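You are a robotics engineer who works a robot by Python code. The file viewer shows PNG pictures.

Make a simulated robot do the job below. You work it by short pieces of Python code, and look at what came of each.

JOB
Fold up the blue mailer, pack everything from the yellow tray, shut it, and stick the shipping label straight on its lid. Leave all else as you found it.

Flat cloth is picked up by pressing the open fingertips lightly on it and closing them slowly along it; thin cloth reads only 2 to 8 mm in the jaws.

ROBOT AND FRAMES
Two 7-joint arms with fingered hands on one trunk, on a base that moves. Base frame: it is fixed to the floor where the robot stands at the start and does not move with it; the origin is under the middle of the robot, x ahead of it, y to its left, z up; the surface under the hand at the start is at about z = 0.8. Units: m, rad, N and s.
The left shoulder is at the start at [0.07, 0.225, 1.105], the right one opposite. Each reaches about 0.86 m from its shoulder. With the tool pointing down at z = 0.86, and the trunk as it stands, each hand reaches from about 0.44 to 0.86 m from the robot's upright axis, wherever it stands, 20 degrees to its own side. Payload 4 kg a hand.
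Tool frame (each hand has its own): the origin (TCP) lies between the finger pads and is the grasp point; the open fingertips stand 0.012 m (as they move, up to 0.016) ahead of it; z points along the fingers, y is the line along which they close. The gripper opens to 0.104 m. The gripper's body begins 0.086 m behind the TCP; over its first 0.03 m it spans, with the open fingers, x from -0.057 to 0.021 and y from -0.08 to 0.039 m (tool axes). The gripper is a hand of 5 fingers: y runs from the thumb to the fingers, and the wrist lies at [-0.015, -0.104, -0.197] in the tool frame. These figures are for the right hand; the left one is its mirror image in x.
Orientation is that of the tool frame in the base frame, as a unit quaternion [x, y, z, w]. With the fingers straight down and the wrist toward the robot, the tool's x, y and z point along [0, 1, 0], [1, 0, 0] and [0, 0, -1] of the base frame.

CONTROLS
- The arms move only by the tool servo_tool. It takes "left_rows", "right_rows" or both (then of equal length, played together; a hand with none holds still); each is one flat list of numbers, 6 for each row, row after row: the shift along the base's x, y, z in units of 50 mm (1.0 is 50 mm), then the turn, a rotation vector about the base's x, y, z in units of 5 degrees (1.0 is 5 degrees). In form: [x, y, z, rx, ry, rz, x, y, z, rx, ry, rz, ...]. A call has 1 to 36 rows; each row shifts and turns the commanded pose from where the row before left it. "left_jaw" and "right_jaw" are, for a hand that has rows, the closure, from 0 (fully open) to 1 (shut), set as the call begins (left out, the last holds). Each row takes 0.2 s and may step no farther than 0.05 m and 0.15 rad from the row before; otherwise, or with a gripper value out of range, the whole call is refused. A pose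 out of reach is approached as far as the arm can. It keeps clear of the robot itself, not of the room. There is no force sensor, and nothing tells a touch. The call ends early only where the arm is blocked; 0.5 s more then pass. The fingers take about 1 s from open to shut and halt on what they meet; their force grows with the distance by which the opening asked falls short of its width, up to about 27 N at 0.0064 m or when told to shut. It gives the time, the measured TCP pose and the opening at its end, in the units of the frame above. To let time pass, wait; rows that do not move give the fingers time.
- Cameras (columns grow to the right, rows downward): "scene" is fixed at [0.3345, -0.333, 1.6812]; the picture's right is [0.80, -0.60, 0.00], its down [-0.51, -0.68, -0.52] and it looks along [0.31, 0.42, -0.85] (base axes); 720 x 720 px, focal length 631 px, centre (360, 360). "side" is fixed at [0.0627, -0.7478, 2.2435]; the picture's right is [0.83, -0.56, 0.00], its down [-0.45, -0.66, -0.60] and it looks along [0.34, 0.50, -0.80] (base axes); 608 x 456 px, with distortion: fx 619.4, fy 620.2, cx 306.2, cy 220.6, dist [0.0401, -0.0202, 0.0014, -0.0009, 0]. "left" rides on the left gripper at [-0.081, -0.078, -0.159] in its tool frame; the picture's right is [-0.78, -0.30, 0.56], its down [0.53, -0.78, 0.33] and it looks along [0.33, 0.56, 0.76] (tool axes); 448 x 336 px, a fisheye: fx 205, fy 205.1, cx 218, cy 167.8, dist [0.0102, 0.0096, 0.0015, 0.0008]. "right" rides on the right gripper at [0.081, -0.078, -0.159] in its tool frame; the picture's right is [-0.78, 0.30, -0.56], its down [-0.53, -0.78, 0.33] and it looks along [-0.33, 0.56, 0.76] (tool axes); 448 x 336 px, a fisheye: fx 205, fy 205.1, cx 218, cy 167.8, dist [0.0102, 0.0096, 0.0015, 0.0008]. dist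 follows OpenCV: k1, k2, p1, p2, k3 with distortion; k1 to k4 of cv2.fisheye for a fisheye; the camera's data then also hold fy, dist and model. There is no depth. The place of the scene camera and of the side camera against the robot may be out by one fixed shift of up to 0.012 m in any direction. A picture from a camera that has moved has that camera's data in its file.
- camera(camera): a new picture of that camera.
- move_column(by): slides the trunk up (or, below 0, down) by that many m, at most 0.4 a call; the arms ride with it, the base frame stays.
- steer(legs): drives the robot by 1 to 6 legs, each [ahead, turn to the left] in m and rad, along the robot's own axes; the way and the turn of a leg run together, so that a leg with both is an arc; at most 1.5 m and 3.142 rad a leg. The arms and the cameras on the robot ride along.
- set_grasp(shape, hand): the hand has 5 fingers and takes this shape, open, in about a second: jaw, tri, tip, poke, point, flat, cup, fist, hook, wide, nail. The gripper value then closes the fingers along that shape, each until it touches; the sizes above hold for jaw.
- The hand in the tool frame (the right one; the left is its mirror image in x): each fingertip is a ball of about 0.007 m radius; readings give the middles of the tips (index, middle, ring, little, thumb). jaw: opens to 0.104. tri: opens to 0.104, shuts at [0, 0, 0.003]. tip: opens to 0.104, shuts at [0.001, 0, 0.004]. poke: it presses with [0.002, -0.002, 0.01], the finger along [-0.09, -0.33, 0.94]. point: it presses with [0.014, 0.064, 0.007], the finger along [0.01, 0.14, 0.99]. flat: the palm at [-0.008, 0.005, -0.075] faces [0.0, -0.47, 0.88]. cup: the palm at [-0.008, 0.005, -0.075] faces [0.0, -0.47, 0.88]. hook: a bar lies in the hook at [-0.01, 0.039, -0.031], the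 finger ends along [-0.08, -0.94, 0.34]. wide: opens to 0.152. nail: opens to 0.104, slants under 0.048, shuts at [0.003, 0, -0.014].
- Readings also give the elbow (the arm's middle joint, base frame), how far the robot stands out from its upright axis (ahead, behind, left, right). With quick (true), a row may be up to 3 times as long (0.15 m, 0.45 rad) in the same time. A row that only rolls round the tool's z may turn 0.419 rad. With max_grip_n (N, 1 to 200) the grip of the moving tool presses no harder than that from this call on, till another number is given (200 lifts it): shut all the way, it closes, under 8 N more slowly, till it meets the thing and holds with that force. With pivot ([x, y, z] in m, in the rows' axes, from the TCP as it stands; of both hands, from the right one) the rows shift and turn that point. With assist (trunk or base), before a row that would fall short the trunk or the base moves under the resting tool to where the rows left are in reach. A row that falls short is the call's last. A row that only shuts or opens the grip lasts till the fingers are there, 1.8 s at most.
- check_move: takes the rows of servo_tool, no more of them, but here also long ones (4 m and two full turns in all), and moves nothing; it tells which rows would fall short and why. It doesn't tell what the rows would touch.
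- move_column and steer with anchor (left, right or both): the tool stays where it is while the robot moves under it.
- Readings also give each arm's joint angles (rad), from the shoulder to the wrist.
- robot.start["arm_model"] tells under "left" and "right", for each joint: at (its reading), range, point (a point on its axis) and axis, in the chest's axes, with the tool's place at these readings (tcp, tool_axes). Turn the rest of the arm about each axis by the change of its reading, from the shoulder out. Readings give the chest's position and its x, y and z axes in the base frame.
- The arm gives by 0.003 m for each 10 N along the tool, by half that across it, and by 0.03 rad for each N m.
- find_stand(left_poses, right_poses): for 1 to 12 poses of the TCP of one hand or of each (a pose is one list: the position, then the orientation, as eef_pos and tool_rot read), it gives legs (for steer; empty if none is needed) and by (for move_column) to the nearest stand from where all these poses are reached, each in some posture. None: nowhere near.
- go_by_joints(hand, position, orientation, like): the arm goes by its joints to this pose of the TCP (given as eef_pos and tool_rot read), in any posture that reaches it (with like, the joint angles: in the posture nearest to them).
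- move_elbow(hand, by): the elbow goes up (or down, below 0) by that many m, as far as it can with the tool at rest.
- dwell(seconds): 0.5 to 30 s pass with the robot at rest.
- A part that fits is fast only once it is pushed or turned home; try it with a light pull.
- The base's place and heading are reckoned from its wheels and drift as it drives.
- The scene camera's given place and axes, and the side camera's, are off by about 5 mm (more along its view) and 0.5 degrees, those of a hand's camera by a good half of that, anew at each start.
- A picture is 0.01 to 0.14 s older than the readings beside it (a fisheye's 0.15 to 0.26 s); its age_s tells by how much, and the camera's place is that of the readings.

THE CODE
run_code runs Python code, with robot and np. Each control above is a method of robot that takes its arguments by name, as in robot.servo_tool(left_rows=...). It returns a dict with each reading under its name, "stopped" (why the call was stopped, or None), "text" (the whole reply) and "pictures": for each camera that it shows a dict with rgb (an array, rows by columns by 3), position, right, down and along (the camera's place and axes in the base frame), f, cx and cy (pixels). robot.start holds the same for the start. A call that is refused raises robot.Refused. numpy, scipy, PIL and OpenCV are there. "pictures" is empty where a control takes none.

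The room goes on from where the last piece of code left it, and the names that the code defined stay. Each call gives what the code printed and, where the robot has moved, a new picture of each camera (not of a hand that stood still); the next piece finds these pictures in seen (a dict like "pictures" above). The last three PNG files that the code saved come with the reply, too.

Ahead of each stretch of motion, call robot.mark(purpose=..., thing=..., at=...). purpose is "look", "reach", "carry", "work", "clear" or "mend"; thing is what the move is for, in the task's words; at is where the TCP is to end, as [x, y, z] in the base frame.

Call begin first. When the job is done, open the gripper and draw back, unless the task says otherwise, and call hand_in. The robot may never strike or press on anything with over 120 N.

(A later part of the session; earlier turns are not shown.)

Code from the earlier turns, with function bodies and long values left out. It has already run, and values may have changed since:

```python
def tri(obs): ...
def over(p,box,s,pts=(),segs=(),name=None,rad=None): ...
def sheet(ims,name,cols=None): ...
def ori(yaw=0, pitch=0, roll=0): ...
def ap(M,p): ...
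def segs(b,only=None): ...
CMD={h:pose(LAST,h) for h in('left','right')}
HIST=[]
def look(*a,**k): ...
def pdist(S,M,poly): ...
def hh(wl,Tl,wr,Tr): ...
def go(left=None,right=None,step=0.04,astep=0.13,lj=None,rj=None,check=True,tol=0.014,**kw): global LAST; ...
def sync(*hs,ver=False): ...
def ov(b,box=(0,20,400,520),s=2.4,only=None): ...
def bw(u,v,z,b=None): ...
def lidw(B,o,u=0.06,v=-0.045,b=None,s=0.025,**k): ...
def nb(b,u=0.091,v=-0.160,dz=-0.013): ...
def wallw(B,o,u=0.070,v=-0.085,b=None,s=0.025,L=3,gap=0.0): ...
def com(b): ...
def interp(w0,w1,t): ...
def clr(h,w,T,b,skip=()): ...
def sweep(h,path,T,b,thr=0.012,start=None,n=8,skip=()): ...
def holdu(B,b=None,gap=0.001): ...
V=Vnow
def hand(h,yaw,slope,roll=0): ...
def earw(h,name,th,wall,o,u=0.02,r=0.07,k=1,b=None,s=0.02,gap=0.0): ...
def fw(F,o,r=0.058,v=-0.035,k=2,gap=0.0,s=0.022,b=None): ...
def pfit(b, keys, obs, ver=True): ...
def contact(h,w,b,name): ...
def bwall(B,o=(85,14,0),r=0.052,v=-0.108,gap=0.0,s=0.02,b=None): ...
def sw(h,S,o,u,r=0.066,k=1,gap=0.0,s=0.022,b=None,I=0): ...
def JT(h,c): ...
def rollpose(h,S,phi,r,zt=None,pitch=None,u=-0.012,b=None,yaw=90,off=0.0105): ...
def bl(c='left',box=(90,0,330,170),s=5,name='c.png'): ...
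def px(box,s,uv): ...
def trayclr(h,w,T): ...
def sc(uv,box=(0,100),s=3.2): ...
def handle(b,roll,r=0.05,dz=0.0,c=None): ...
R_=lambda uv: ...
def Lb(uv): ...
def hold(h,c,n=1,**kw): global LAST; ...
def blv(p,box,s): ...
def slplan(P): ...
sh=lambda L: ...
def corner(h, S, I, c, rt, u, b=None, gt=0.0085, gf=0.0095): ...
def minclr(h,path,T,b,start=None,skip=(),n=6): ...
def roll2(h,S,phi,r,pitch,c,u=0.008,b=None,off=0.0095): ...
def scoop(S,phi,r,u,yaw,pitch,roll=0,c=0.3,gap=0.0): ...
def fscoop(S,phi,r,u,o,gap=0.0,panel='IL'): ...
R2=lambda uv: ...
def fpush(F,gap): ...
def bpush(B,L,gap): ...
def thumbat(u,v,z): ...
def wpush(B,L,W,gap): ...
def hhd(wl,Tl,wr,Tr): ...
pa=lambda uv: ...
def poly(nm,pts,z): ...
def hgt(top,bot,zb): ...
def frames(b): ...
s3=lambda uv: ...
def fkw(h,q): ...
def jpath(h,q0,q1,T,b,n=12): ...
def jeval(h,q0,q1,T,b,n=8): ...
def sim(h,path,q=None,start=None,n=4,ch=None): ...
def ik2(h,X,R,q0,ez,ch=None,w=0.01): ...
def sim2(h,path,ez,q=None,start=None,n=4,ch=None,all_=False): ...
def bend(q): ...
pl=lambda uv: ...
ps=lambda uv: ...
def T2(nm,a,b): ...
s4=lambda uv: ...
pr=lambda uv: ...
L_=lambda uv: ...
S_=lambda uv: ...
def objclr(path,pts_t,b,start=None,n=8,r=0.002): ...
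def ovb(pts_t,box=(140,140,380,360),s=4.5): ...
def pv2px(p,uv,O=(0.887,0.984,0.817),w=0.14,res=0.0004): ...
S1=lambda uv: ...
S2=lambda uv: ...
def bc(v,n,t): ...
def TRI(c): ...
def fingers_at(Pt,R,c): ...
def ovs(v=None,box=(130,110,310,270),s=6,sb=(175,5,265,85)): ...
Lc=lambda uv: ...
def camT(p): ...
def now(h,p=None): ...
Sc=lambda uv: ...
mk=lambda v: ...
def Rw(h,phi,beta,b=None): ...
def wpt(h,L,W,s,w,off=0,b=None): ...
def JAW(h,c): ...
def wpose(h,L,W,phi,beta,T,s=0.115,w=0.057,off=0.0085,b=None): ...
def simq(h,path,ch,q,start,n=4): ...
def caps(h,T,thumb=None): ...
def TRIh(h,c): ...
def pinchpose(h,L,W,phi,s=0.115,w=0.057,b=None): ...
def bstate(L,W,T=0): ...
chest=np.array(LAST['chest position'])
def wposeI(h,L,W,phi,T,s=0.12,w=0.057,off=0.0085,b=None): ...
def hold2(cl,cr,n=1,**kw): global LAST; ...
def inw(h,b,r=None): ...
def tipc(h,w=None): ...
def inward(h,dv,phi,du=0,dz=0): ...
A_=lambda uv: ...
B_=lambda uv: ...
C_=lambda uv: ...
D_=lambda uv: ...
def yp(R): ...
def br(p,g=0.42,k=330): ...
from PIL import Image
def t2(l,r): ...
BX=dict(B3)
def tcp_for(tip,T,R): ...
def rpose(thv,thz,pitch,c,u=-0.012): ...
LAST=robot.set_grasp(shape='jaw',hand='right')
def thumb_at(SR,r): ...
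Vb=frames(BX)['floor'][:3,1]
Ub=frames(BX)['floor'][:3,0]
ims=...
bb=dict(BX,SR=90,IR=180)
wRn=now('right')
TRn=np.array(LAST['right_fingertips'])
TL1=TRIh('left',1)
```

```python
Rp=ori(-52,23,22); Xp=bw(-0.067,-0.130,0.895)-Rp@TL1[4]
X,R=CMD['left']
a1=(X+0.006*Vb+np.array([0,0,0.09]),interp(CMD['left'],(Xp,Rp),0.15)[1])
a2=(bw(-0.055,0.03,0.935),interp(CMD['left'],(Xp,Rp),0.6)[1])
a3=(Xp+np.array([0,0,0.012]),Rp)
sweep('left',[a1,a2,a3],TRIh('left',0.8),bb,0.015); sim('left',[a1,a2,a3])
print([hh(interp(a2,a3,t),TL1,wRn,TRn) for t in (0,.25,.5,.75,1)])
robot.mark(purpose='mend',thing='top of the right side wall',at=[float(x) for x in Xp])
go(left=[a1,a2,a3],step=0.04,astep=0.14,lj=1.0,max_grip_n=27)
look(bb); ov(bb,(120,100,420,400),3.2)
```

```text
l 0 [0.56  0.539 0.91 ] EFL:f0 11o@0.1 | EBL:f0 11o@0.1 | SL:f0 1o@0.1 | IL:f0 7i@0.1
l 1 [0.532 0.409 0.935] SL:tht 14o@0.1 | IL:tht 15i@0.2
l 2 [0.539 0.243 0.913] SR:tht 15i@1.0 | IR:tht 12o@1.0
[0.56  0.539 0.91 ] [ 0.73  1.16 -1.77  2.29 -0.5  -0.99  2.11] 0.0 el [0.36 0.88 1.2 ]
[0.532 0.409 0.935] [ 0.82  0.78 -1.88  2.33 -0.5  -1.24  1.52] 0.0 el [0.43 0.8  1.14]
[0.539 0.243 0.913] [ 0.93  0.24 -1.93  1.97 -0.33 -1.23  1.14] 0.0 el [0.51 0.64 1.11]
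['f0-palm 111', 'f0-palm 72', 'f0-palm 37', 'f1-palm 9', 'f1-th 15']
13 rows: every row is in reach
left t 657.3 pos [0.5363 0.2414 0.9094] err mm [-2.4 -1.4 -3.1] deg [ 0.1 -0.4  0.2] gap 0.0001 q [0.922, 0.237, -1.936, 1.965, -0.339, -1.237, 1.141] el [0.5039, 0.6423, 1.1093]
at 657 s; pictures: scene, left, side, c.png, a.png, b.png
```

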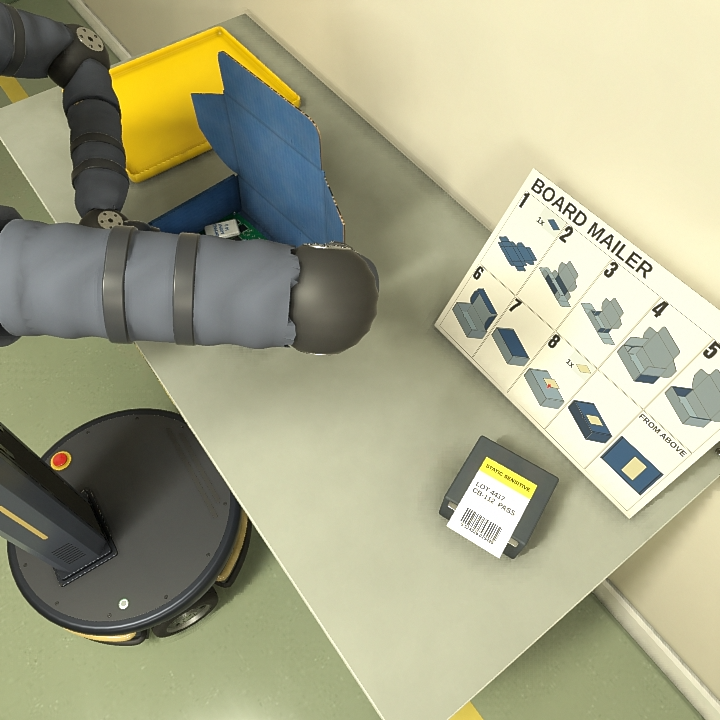

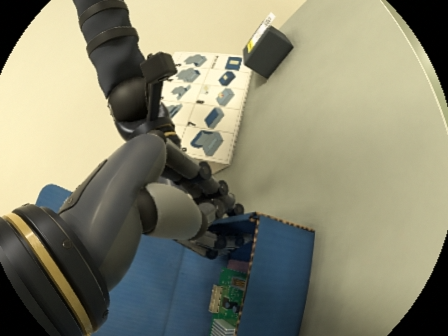

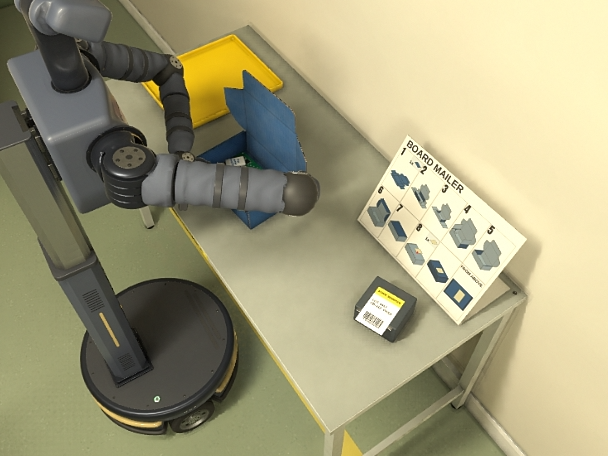

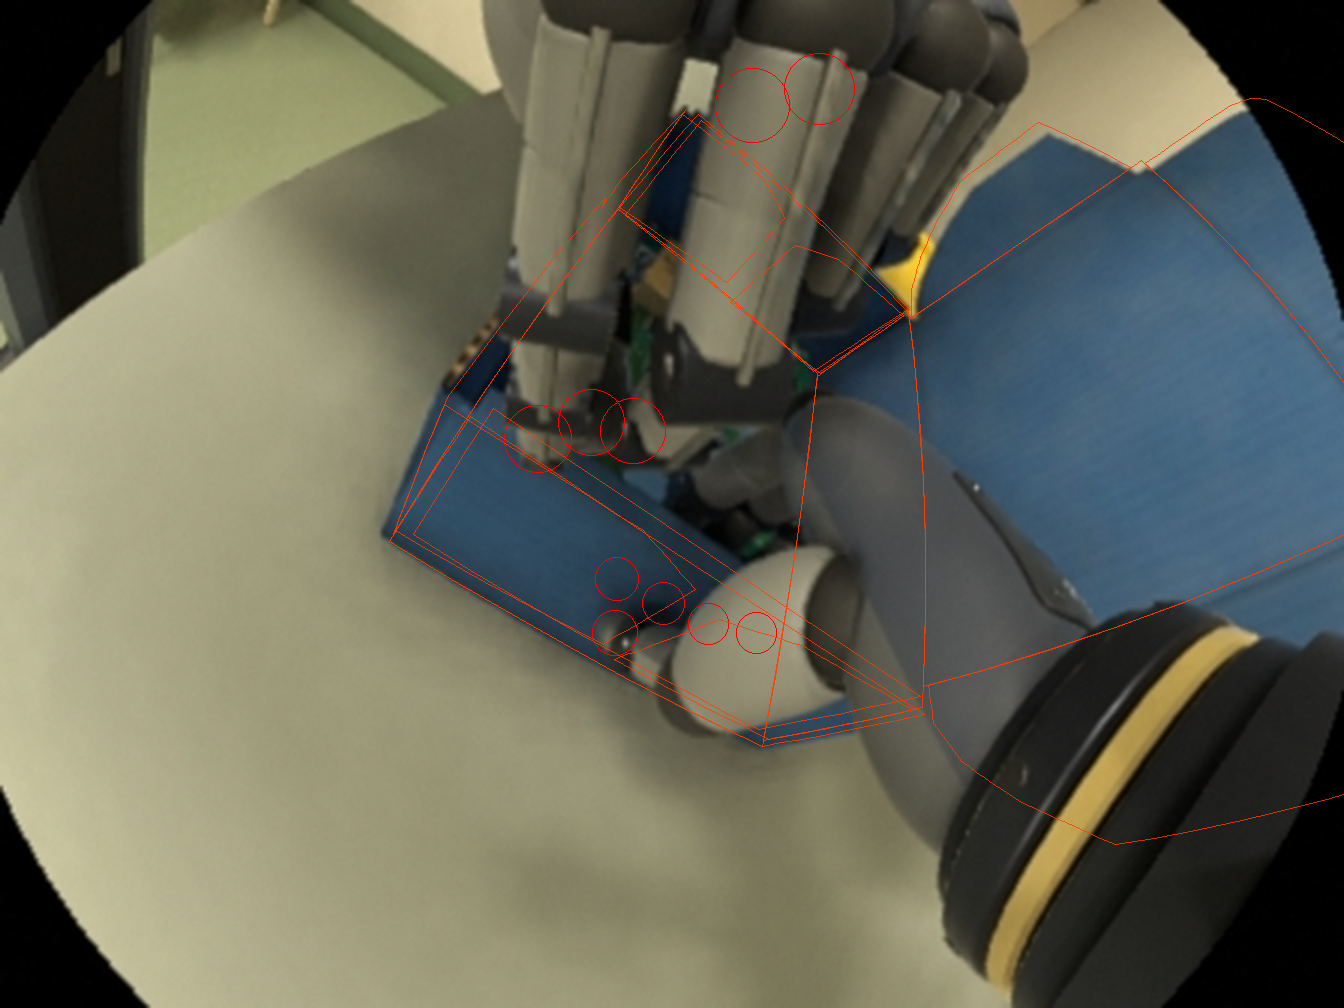

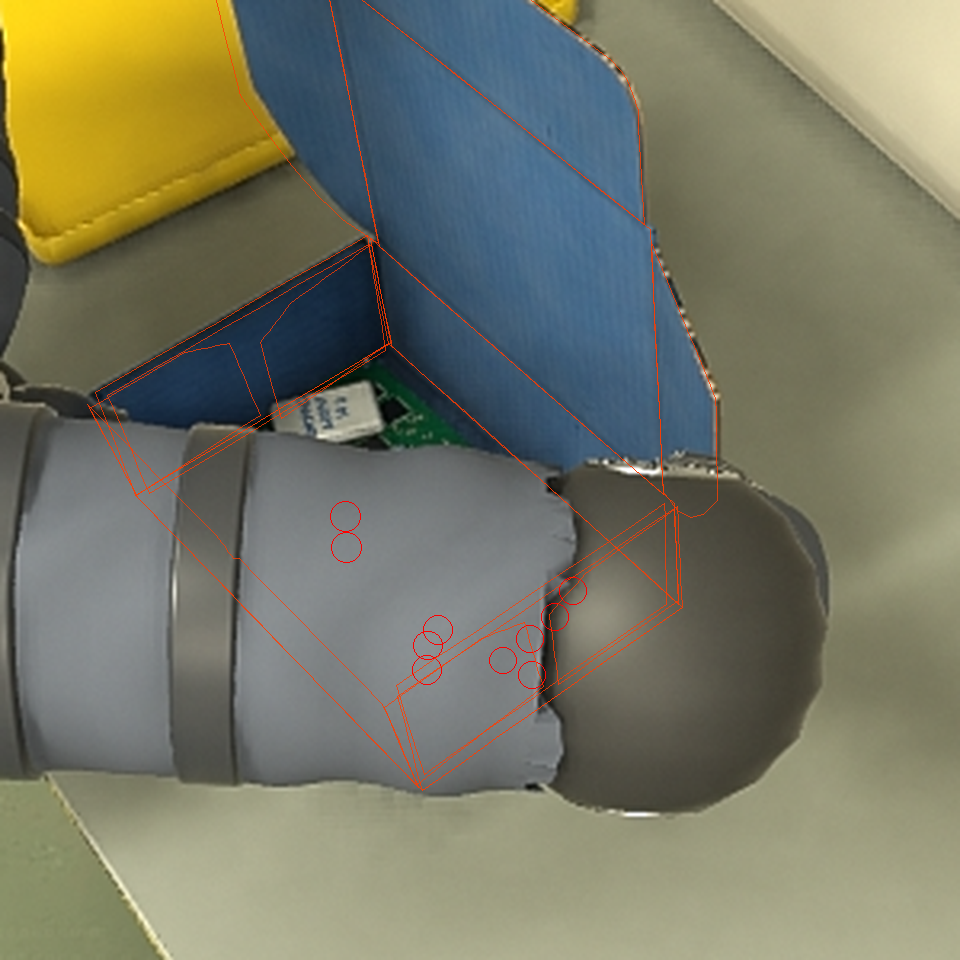

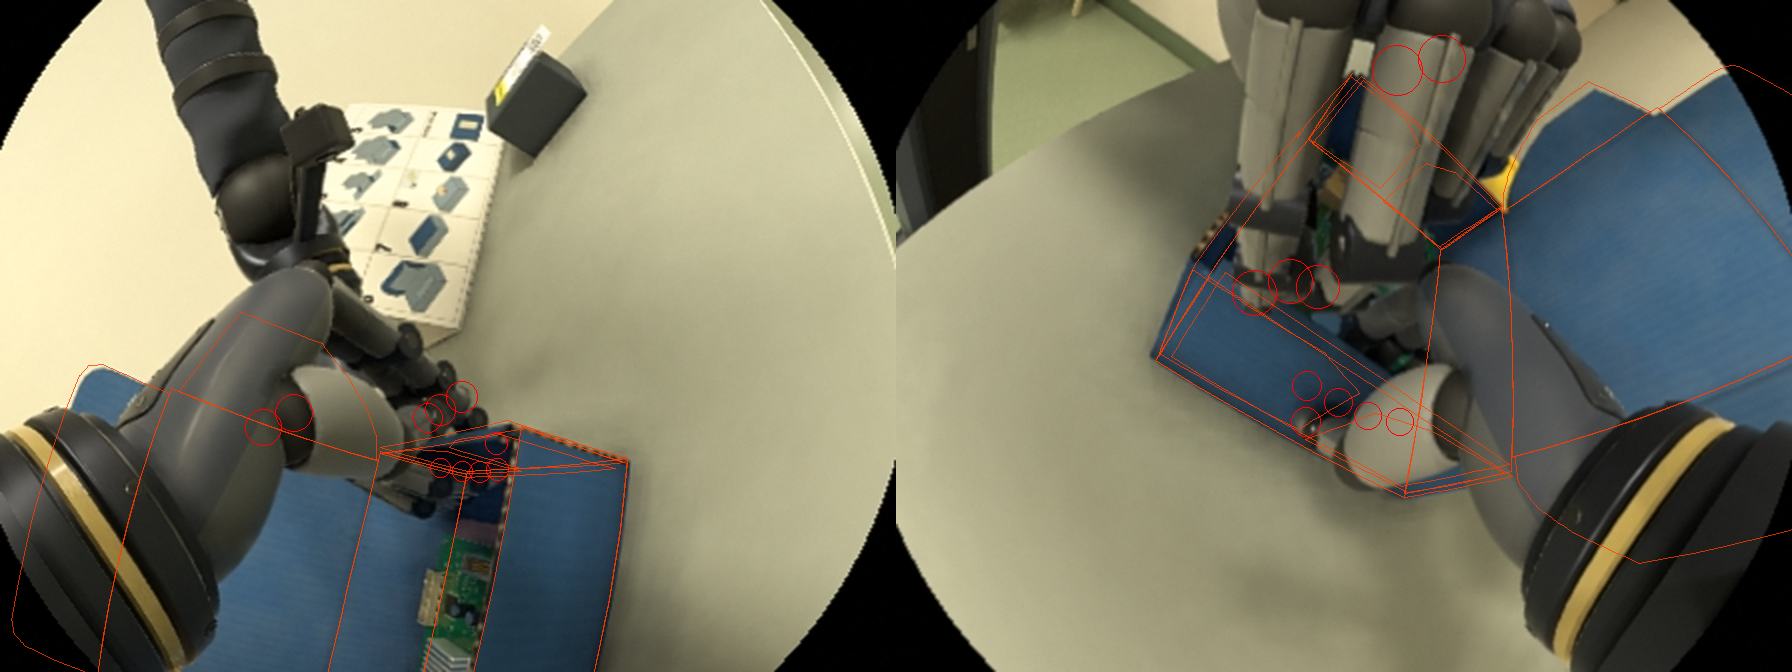

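```python
Mi=np.linalg.inv(frames(BX)['floor'])
Xn,Rn=now('left'); T=np.array(LAST['left_fingertips'])
print([np.round(ap(Mi,Xn+Rn@T[k]),4).tolist() for k in (0,1,4)])
Xn2,Rn2=now('right'); T2=np.array(LAST['right_fingertips'])
print([np.round(ap(Mi,Xn2+Rn2@T2[k]),4).tolist() for k in (0,1,4)])
# front corner of the spacer's inner edge from the right camera and wall top from both
bl('left',(200,180,330,260),10,'a.png'); bl('right',(130,110,240,190),12,'b.png')
```

```text
[[-0.0763, -0.1408, 0.102], [-0.0605, -0.1306, 0.11], [-0.0689, -0.1338, 0.1081]]
[[-0.0216, -0.1236, 0.0441], [-0.0028, -0.1225, 0.0446], [-0.0162, -0.1412, 0.0443]]
at 657 s; pictures: a.png, b.png
```

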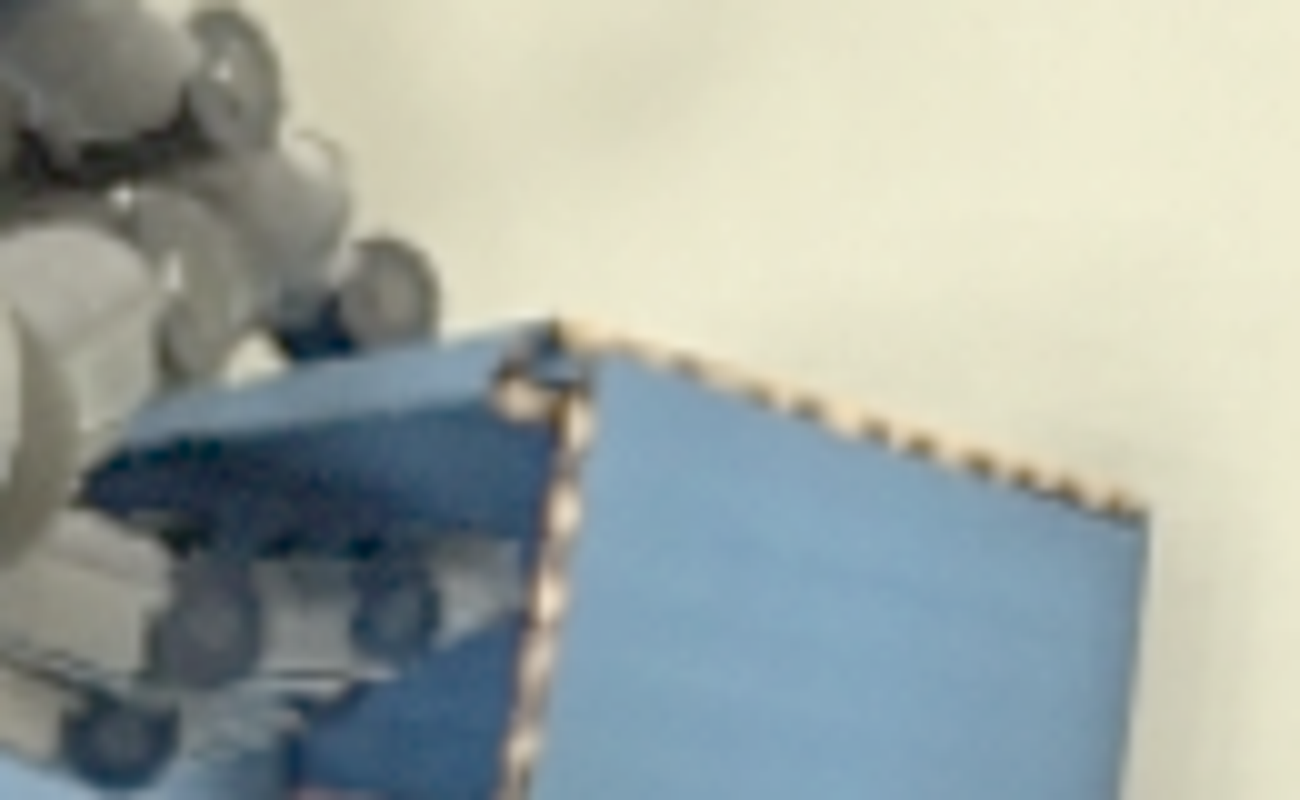

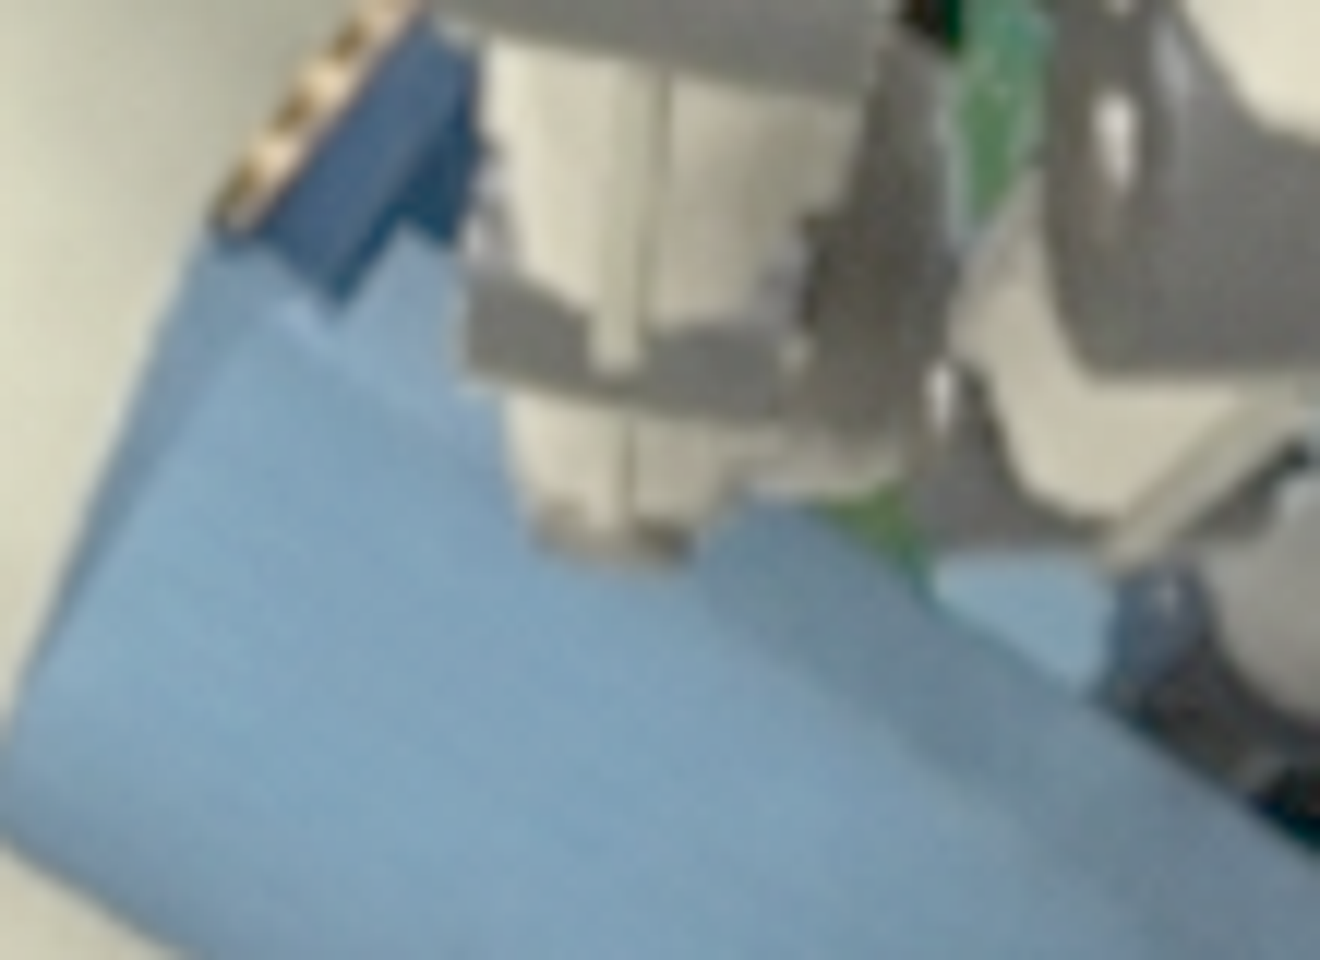

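```python
for n,l,r in [('spacer inner',(492,388),(405,222)),('outer top',(556,318),(258,328)),('front wall top',(565,392),(222,232))]:
    X,e=tri([(V['left'],px((200,180),10,l)),(V['right'],px((130,110),12,r))]); print(n,np.round(ap(Mi,X),4),np.round(e,1).tolist())
print(LAST['left_fingertips'])
```

```text
spacer inner [-0.0897 -0.1259  0.0878] [[-0.0, 0.0], [-0.1, 0.0]]
outer top [-0.0928 -0.1339  0.0833] [[1.1, -0.8], [1.6, -0.7]]
front wall top [-0.0972 -0.1277  0.083 ] [[2.5, -1.8], [3.3, -1.5]]
[[-0.0109, 0.0006, 0.0031], [0.0095, 0.0005, 0.0028], [0.0242, -0.0043, -0.0657], [0.0372, -0.0054, -0.0711], [0.0006, -0.0005, 0.0006]]
at 657 s; pictures: none, as the robot has not moved
```

```python
X,R=CMD['left']
d=0.0105*Vb+0.004*Ub
go(left=[(X+d+np.array([0,0,-0.003]),R,0.012),(X+d+np.array([0,0,-0.017]),R,0.005)],check=False)
look(bb)
Xn,Rn=now('left'); T=np.array(LAST['left_fingertips'])
print([np.round(ap(Mi,Xn+Rn@T[k]),4).tolist() for k in (0,1,4)],LAST['right_finger_gap'],LAST['right_eef_pos'])
ims=[Image.fromarray(br(p,0.55,300)['rgb']).crop((130,110,240,190)).resize((880,640),Image.BICUBIC) for p in (HIST[-2][1]['right'],V['right'])]
ims+=[Image.fromarray(br(p,0.55,300)['rgb']).crop((205,180,315,260)).resize((880,640),Image.BICUBIC) for p in (HIST[-2][1]['left'],V['left'])]
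sheet(ims,'a.png',2)
```

```text
left t 658.6 pos [0.5408 0.2531 0.8961] err mm [-0.8 -0.6  0.6] deg [-0.  -0.4  0.2] gap 0.0001 q [0.92, 0.267, -1.957, 1.948, -0.372, -1.199, 1.175] el [0.5029, 0.6526, 1.1098]
[[-0.0621, -0.1333, 0.0908], [-0.0544, -0.1216, 0.0964], [-0.0614, -0.1236, 0.0946]] 0.0098 [0.5898, 0.2503, 0.8448]
at 659 s; pictures: scene, left, side, b.png, c.png, a.png
```

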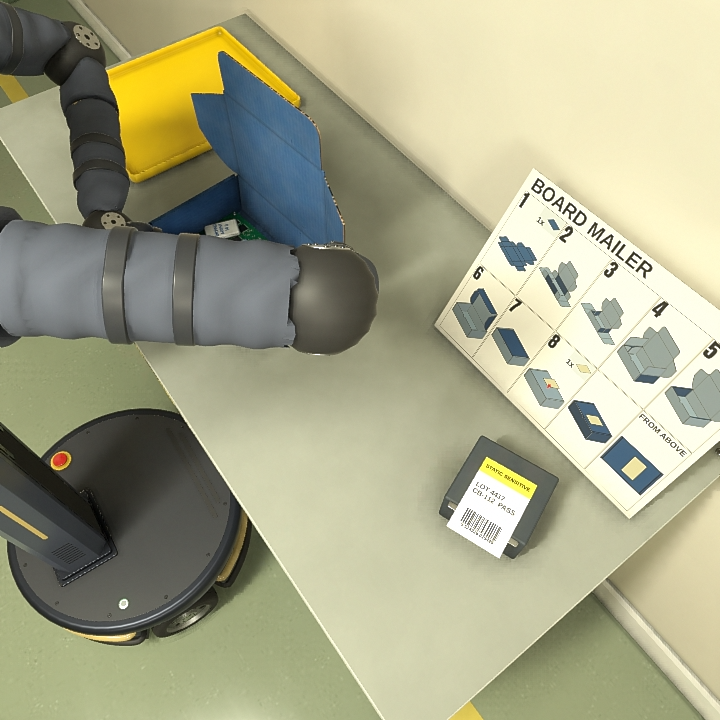

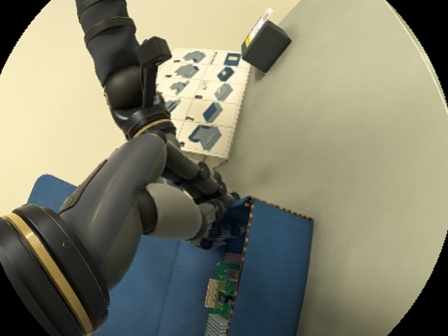

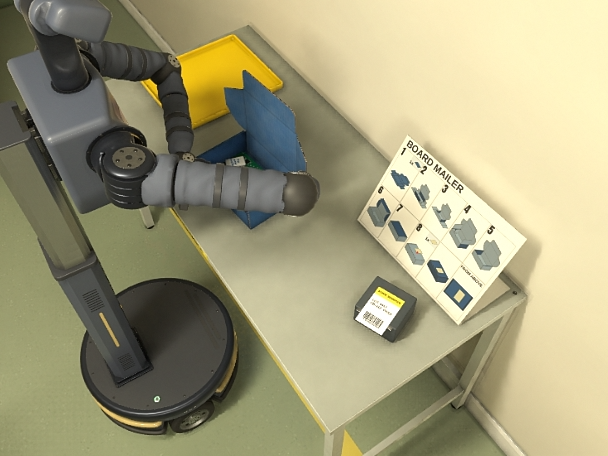

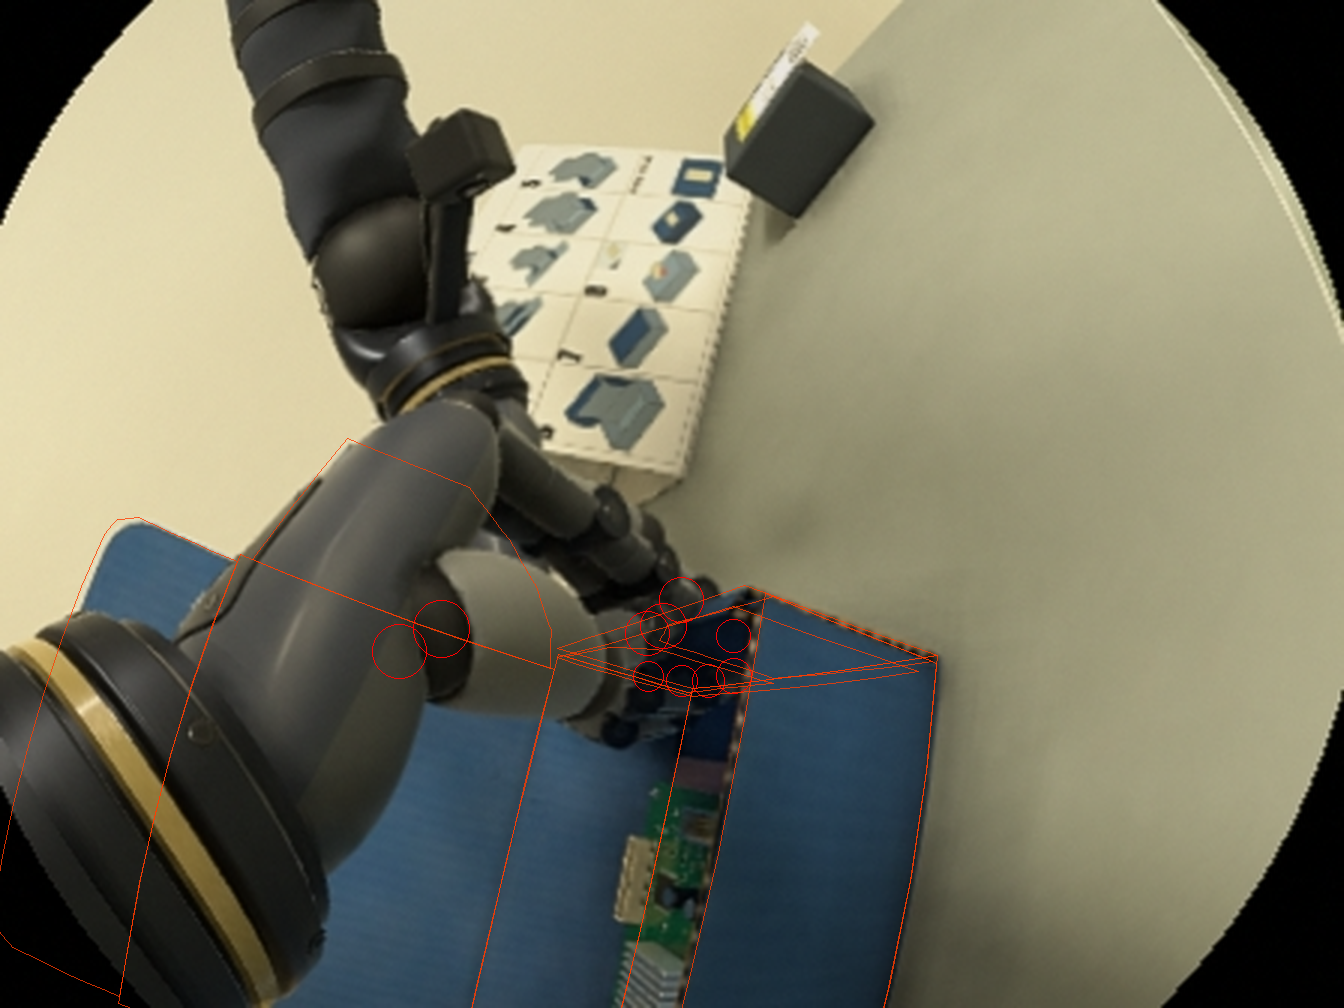

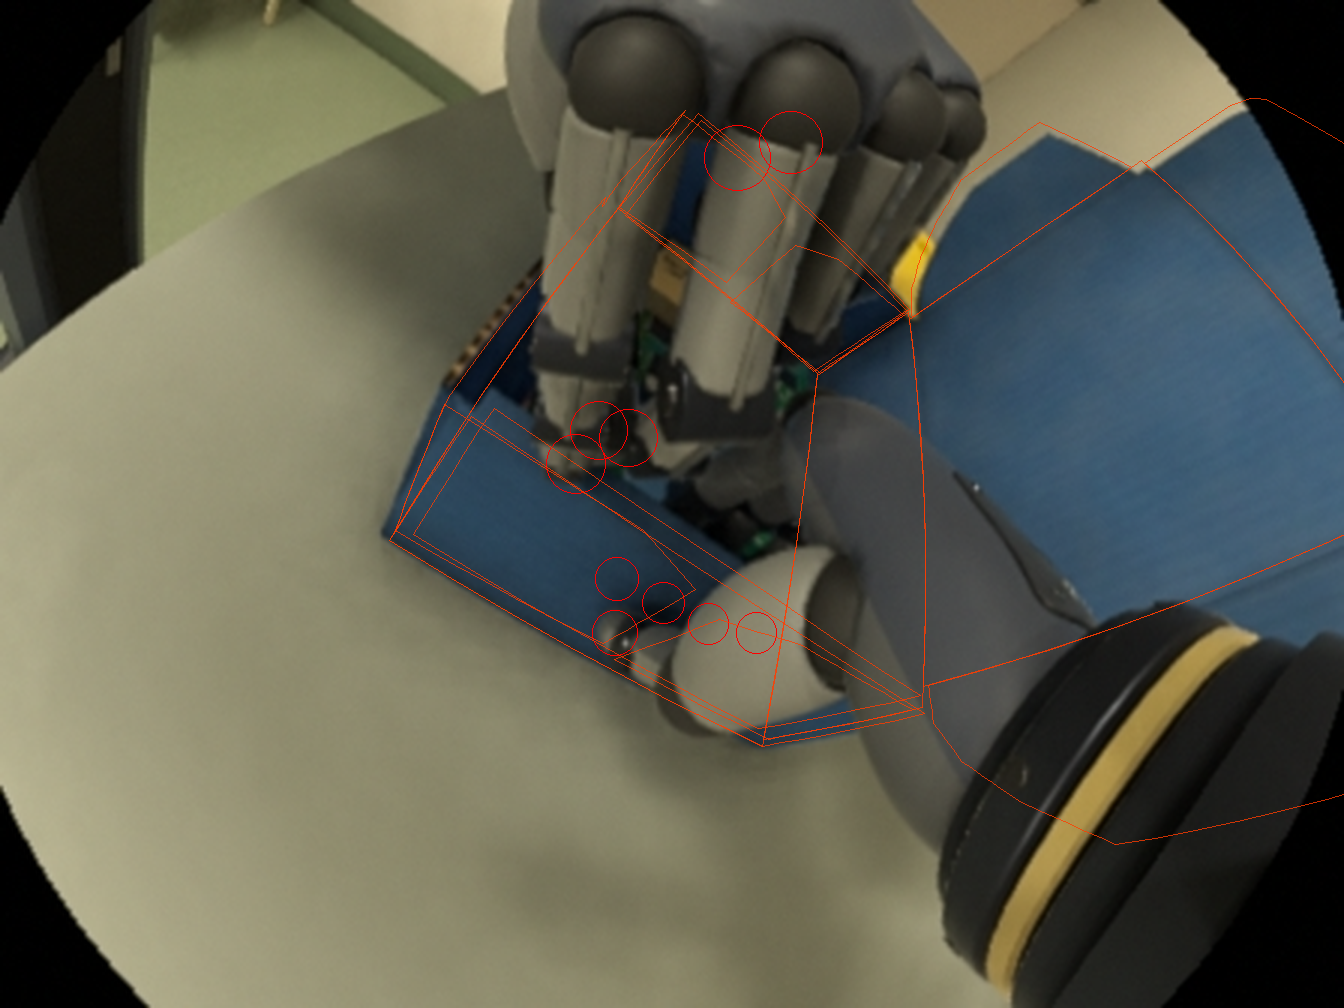

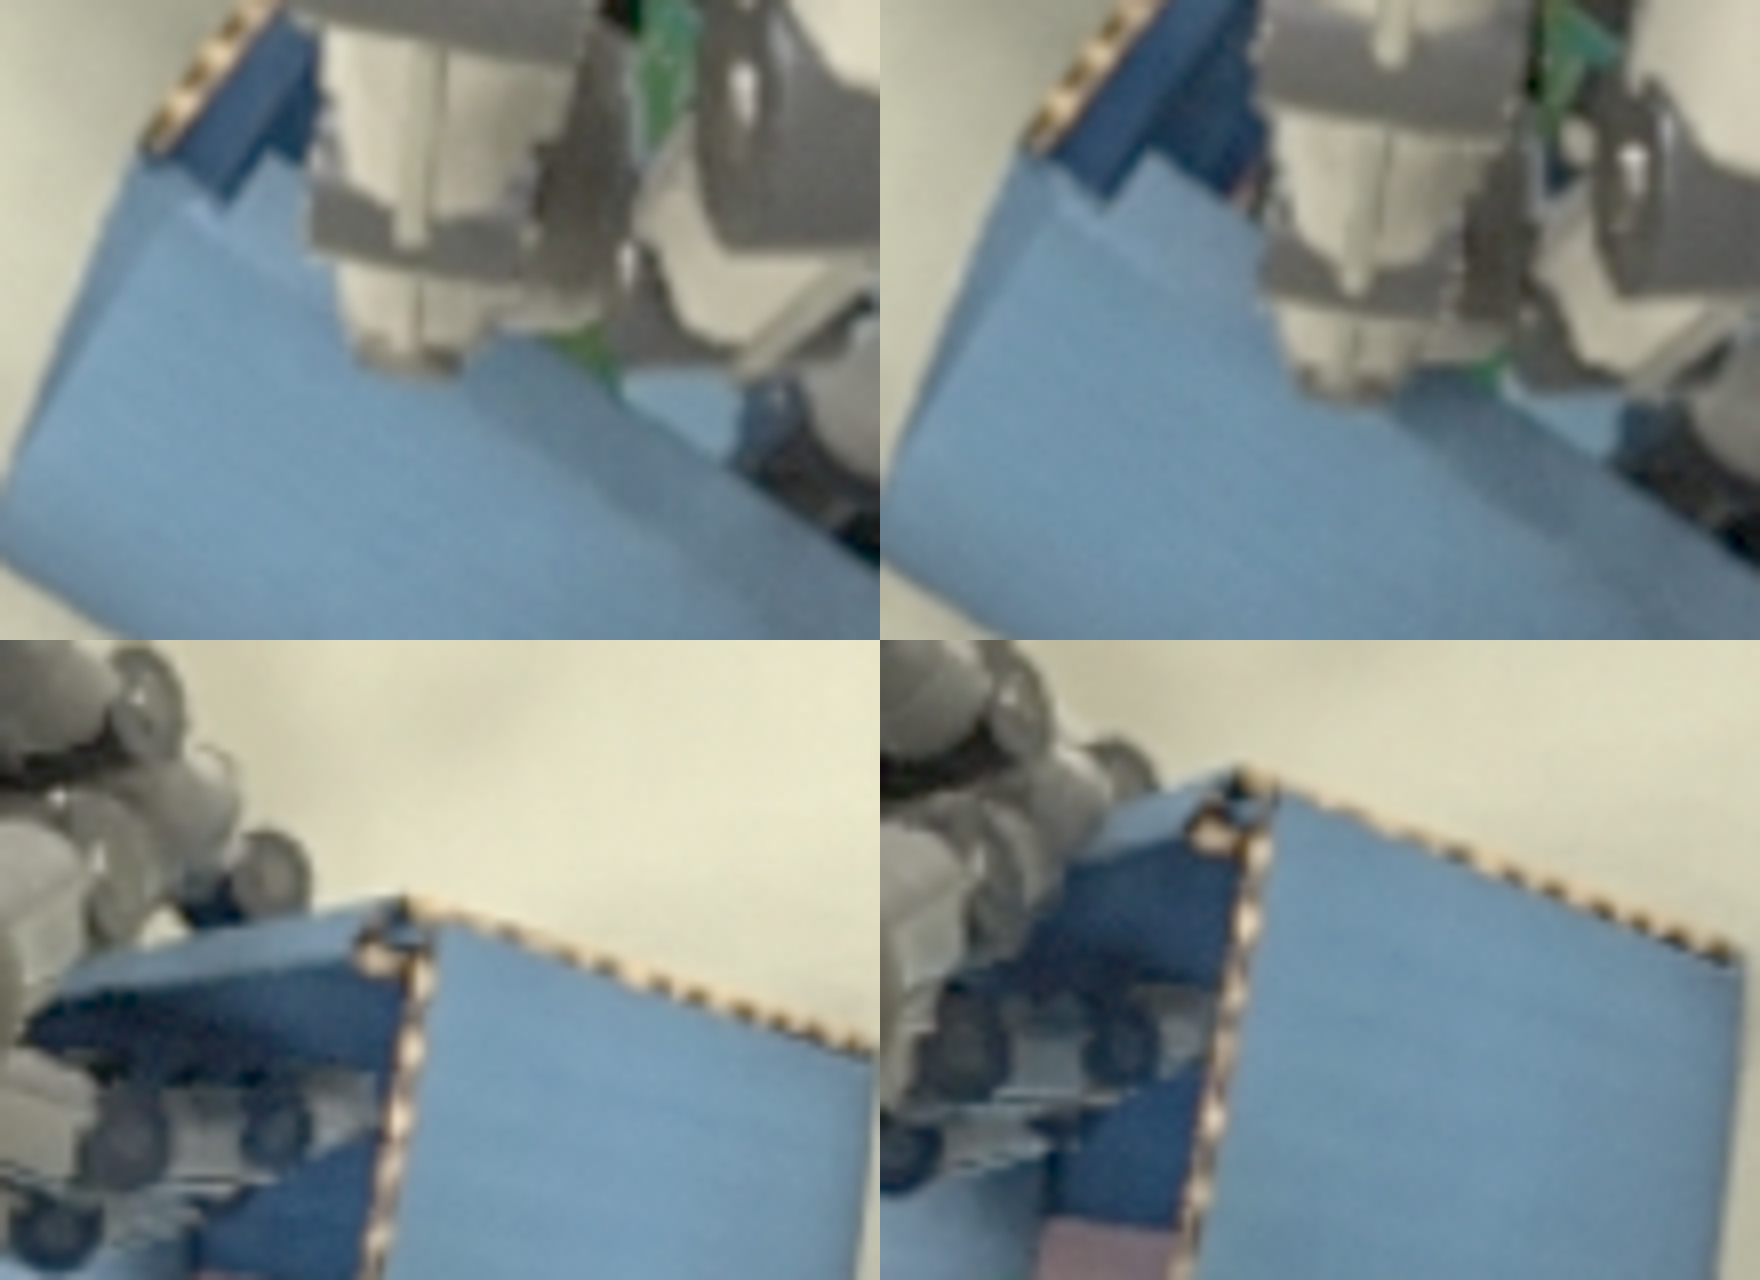

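```python
for i in range(len(HIST)-9,len(HIST)): print(i,HIST[i][0]['time_s'])
Vq=HIST[-3][1]
ims=[Image.fromarray(br(Vq['left'],0.55,300)['rgb']).crop((235,235,295,295)).resize((840,840),Image.BICUBIC),Image.fromarray(br(Vq['right'],0.55,300)['rgb']).crop((205,20,265,80)).resize((840,840),Image.BICUBIC)]
sheet(ims,'a.png')
ims=[Image.fromarray(br(HIST[i][1]['left'],0.55,300)['rgb']).crop((400,60,448,130)).resize((576,840),Image.BICUBIC) for i in (139,140,141)]
sheet(ims,'b.png')
```

```text
153 638.8
154 645.6
155 648.1
156 648.9
157 648.9
158 652.4
159 653.4
160 657.3
161 658.6
at 659 s; pictures: a.png, b.png
```

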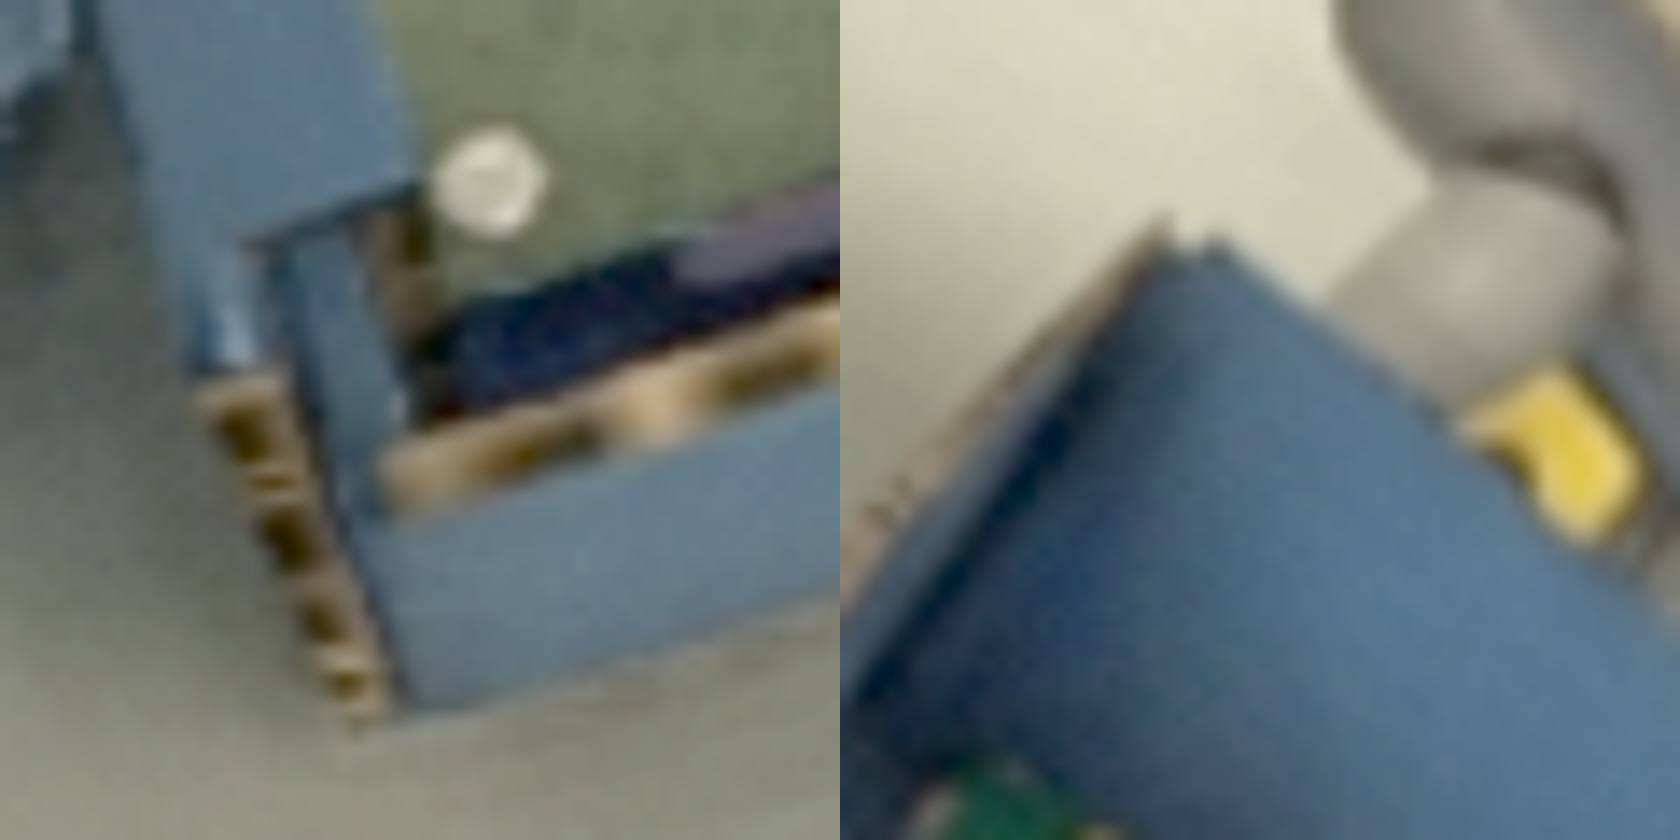

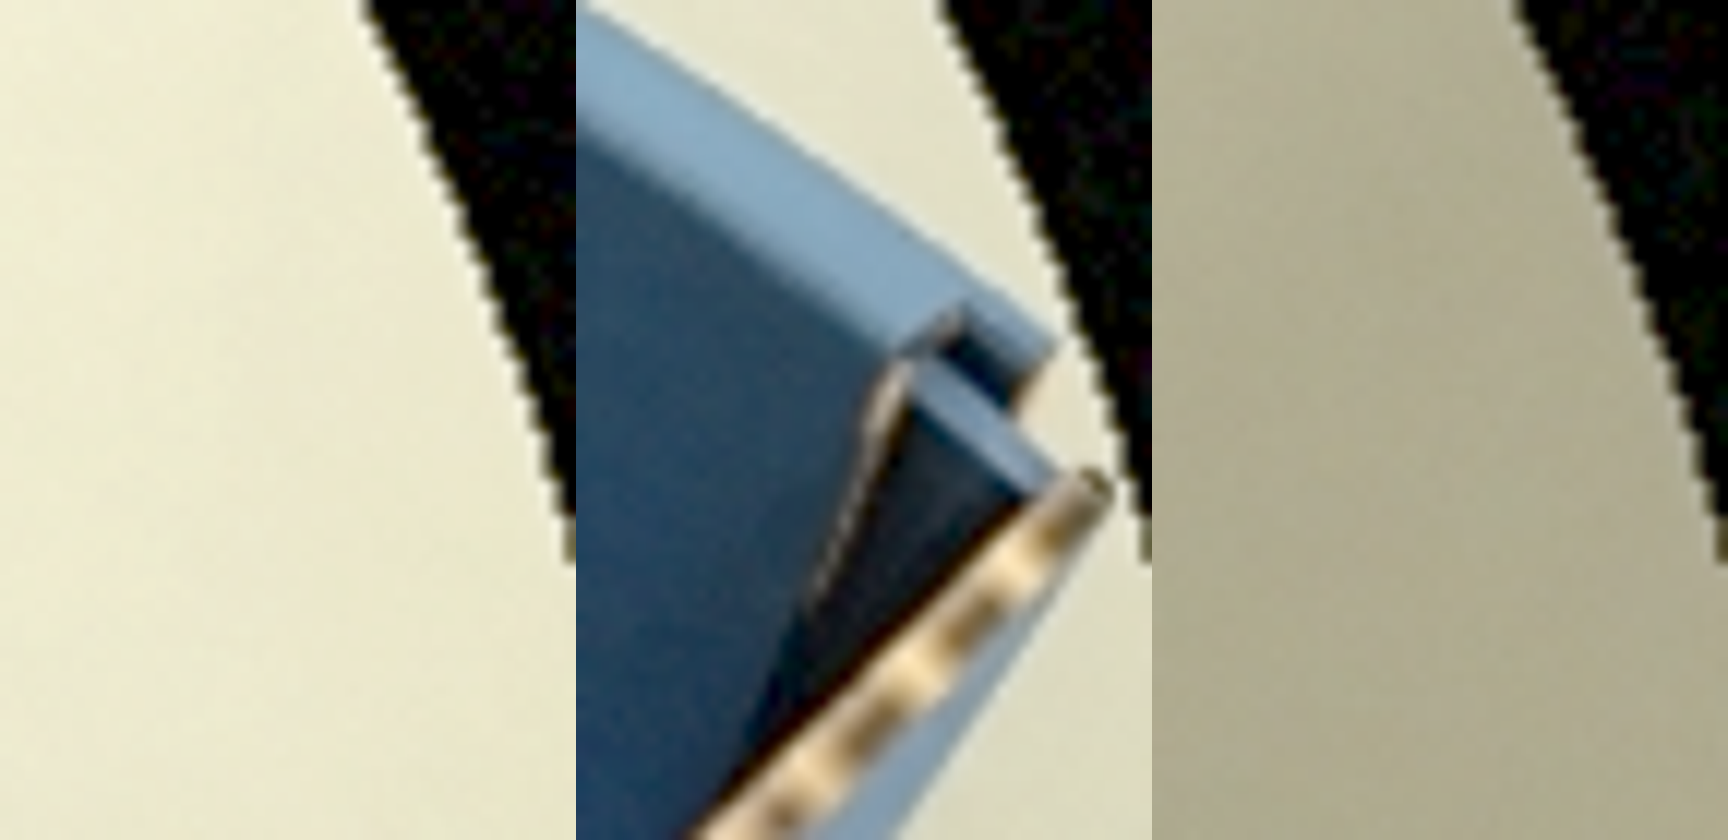

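```python
for n,l,r in [('spacer inner',(415,178),(372,236)),('front wall top',(378,470),(330,215))]:
    X,e=tri([(Vq['left'],px((235,235),14,l)),(Vq['right'],px((205,20),14,r))]); print(n,np.round(ap(Mi,X),4),np.round(e,1).tolist())
for n,l,r in [('spacer inner',(1185-880,828-640),(1152-880,150)),('front wall top',(1258-880,818-640),(1030-880,152))]:
    X,e=tri([(V['left'],px((205,180),8,l)),(V['right'],px((130,110),8,r))]); print(n,np.round(ap(Mi,X),4),np.round(e,1).tolist())
# top edge of the inner walls seen from the left camera at index 159
bl('left',(0,0,448,336),3,'a.png')
p=Vq['left']
I=over(br(p,0.5,310),(370,35,448,110),12,np.zeros((0,3)),[np.linspace(bw(0.085,-0.127,z),bw(-0.085,-0.127,z),20) for z in (0.884,0.887,0.890)],'a.png')
I=over(br(Vq['right'],0.5,310),(200,20,320,120),9,np.zeros((0,3)),[np.linspace(bw(0.085,0.127,z),bw(-0.085,0.127,z),20) for z in (0.884,0.887,0.890)],'b.png')
```

```text
spacer inner [-0.0912  0.126   0.0877] [[1.4, 3.3], [0.9, 0.3]]
front wall top [-0.098   0.1298  0.0847] [[0.3, 0.7], [0.2, 0.1]]
spacer inner [-0.0895 -0.126   0.0877] [[-0.0, 0.0], [-0.0, 0.0]]
front wall top [-0.0977 -0.1282  0.0828] [[1.8, -1.3], [2.2, -0.9]]
Traceback (most recent call last):
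  File "code320", line 8, in <module>
    I=over(br(p,0.5,310),(370,35,448,110),12,np.zeros((0,3)),[np.linspace(bw(0.085,-0.127,z),bw(-0.085,-0.127,z),20) for z in (0.884,0.887,0.890)],'a.png')
  File "code5", line 11, in over
    for a,b in segs:
        ^^^
ValueError: too many values to unpack (expected 2)
at 659 s; pictures: a.png
```

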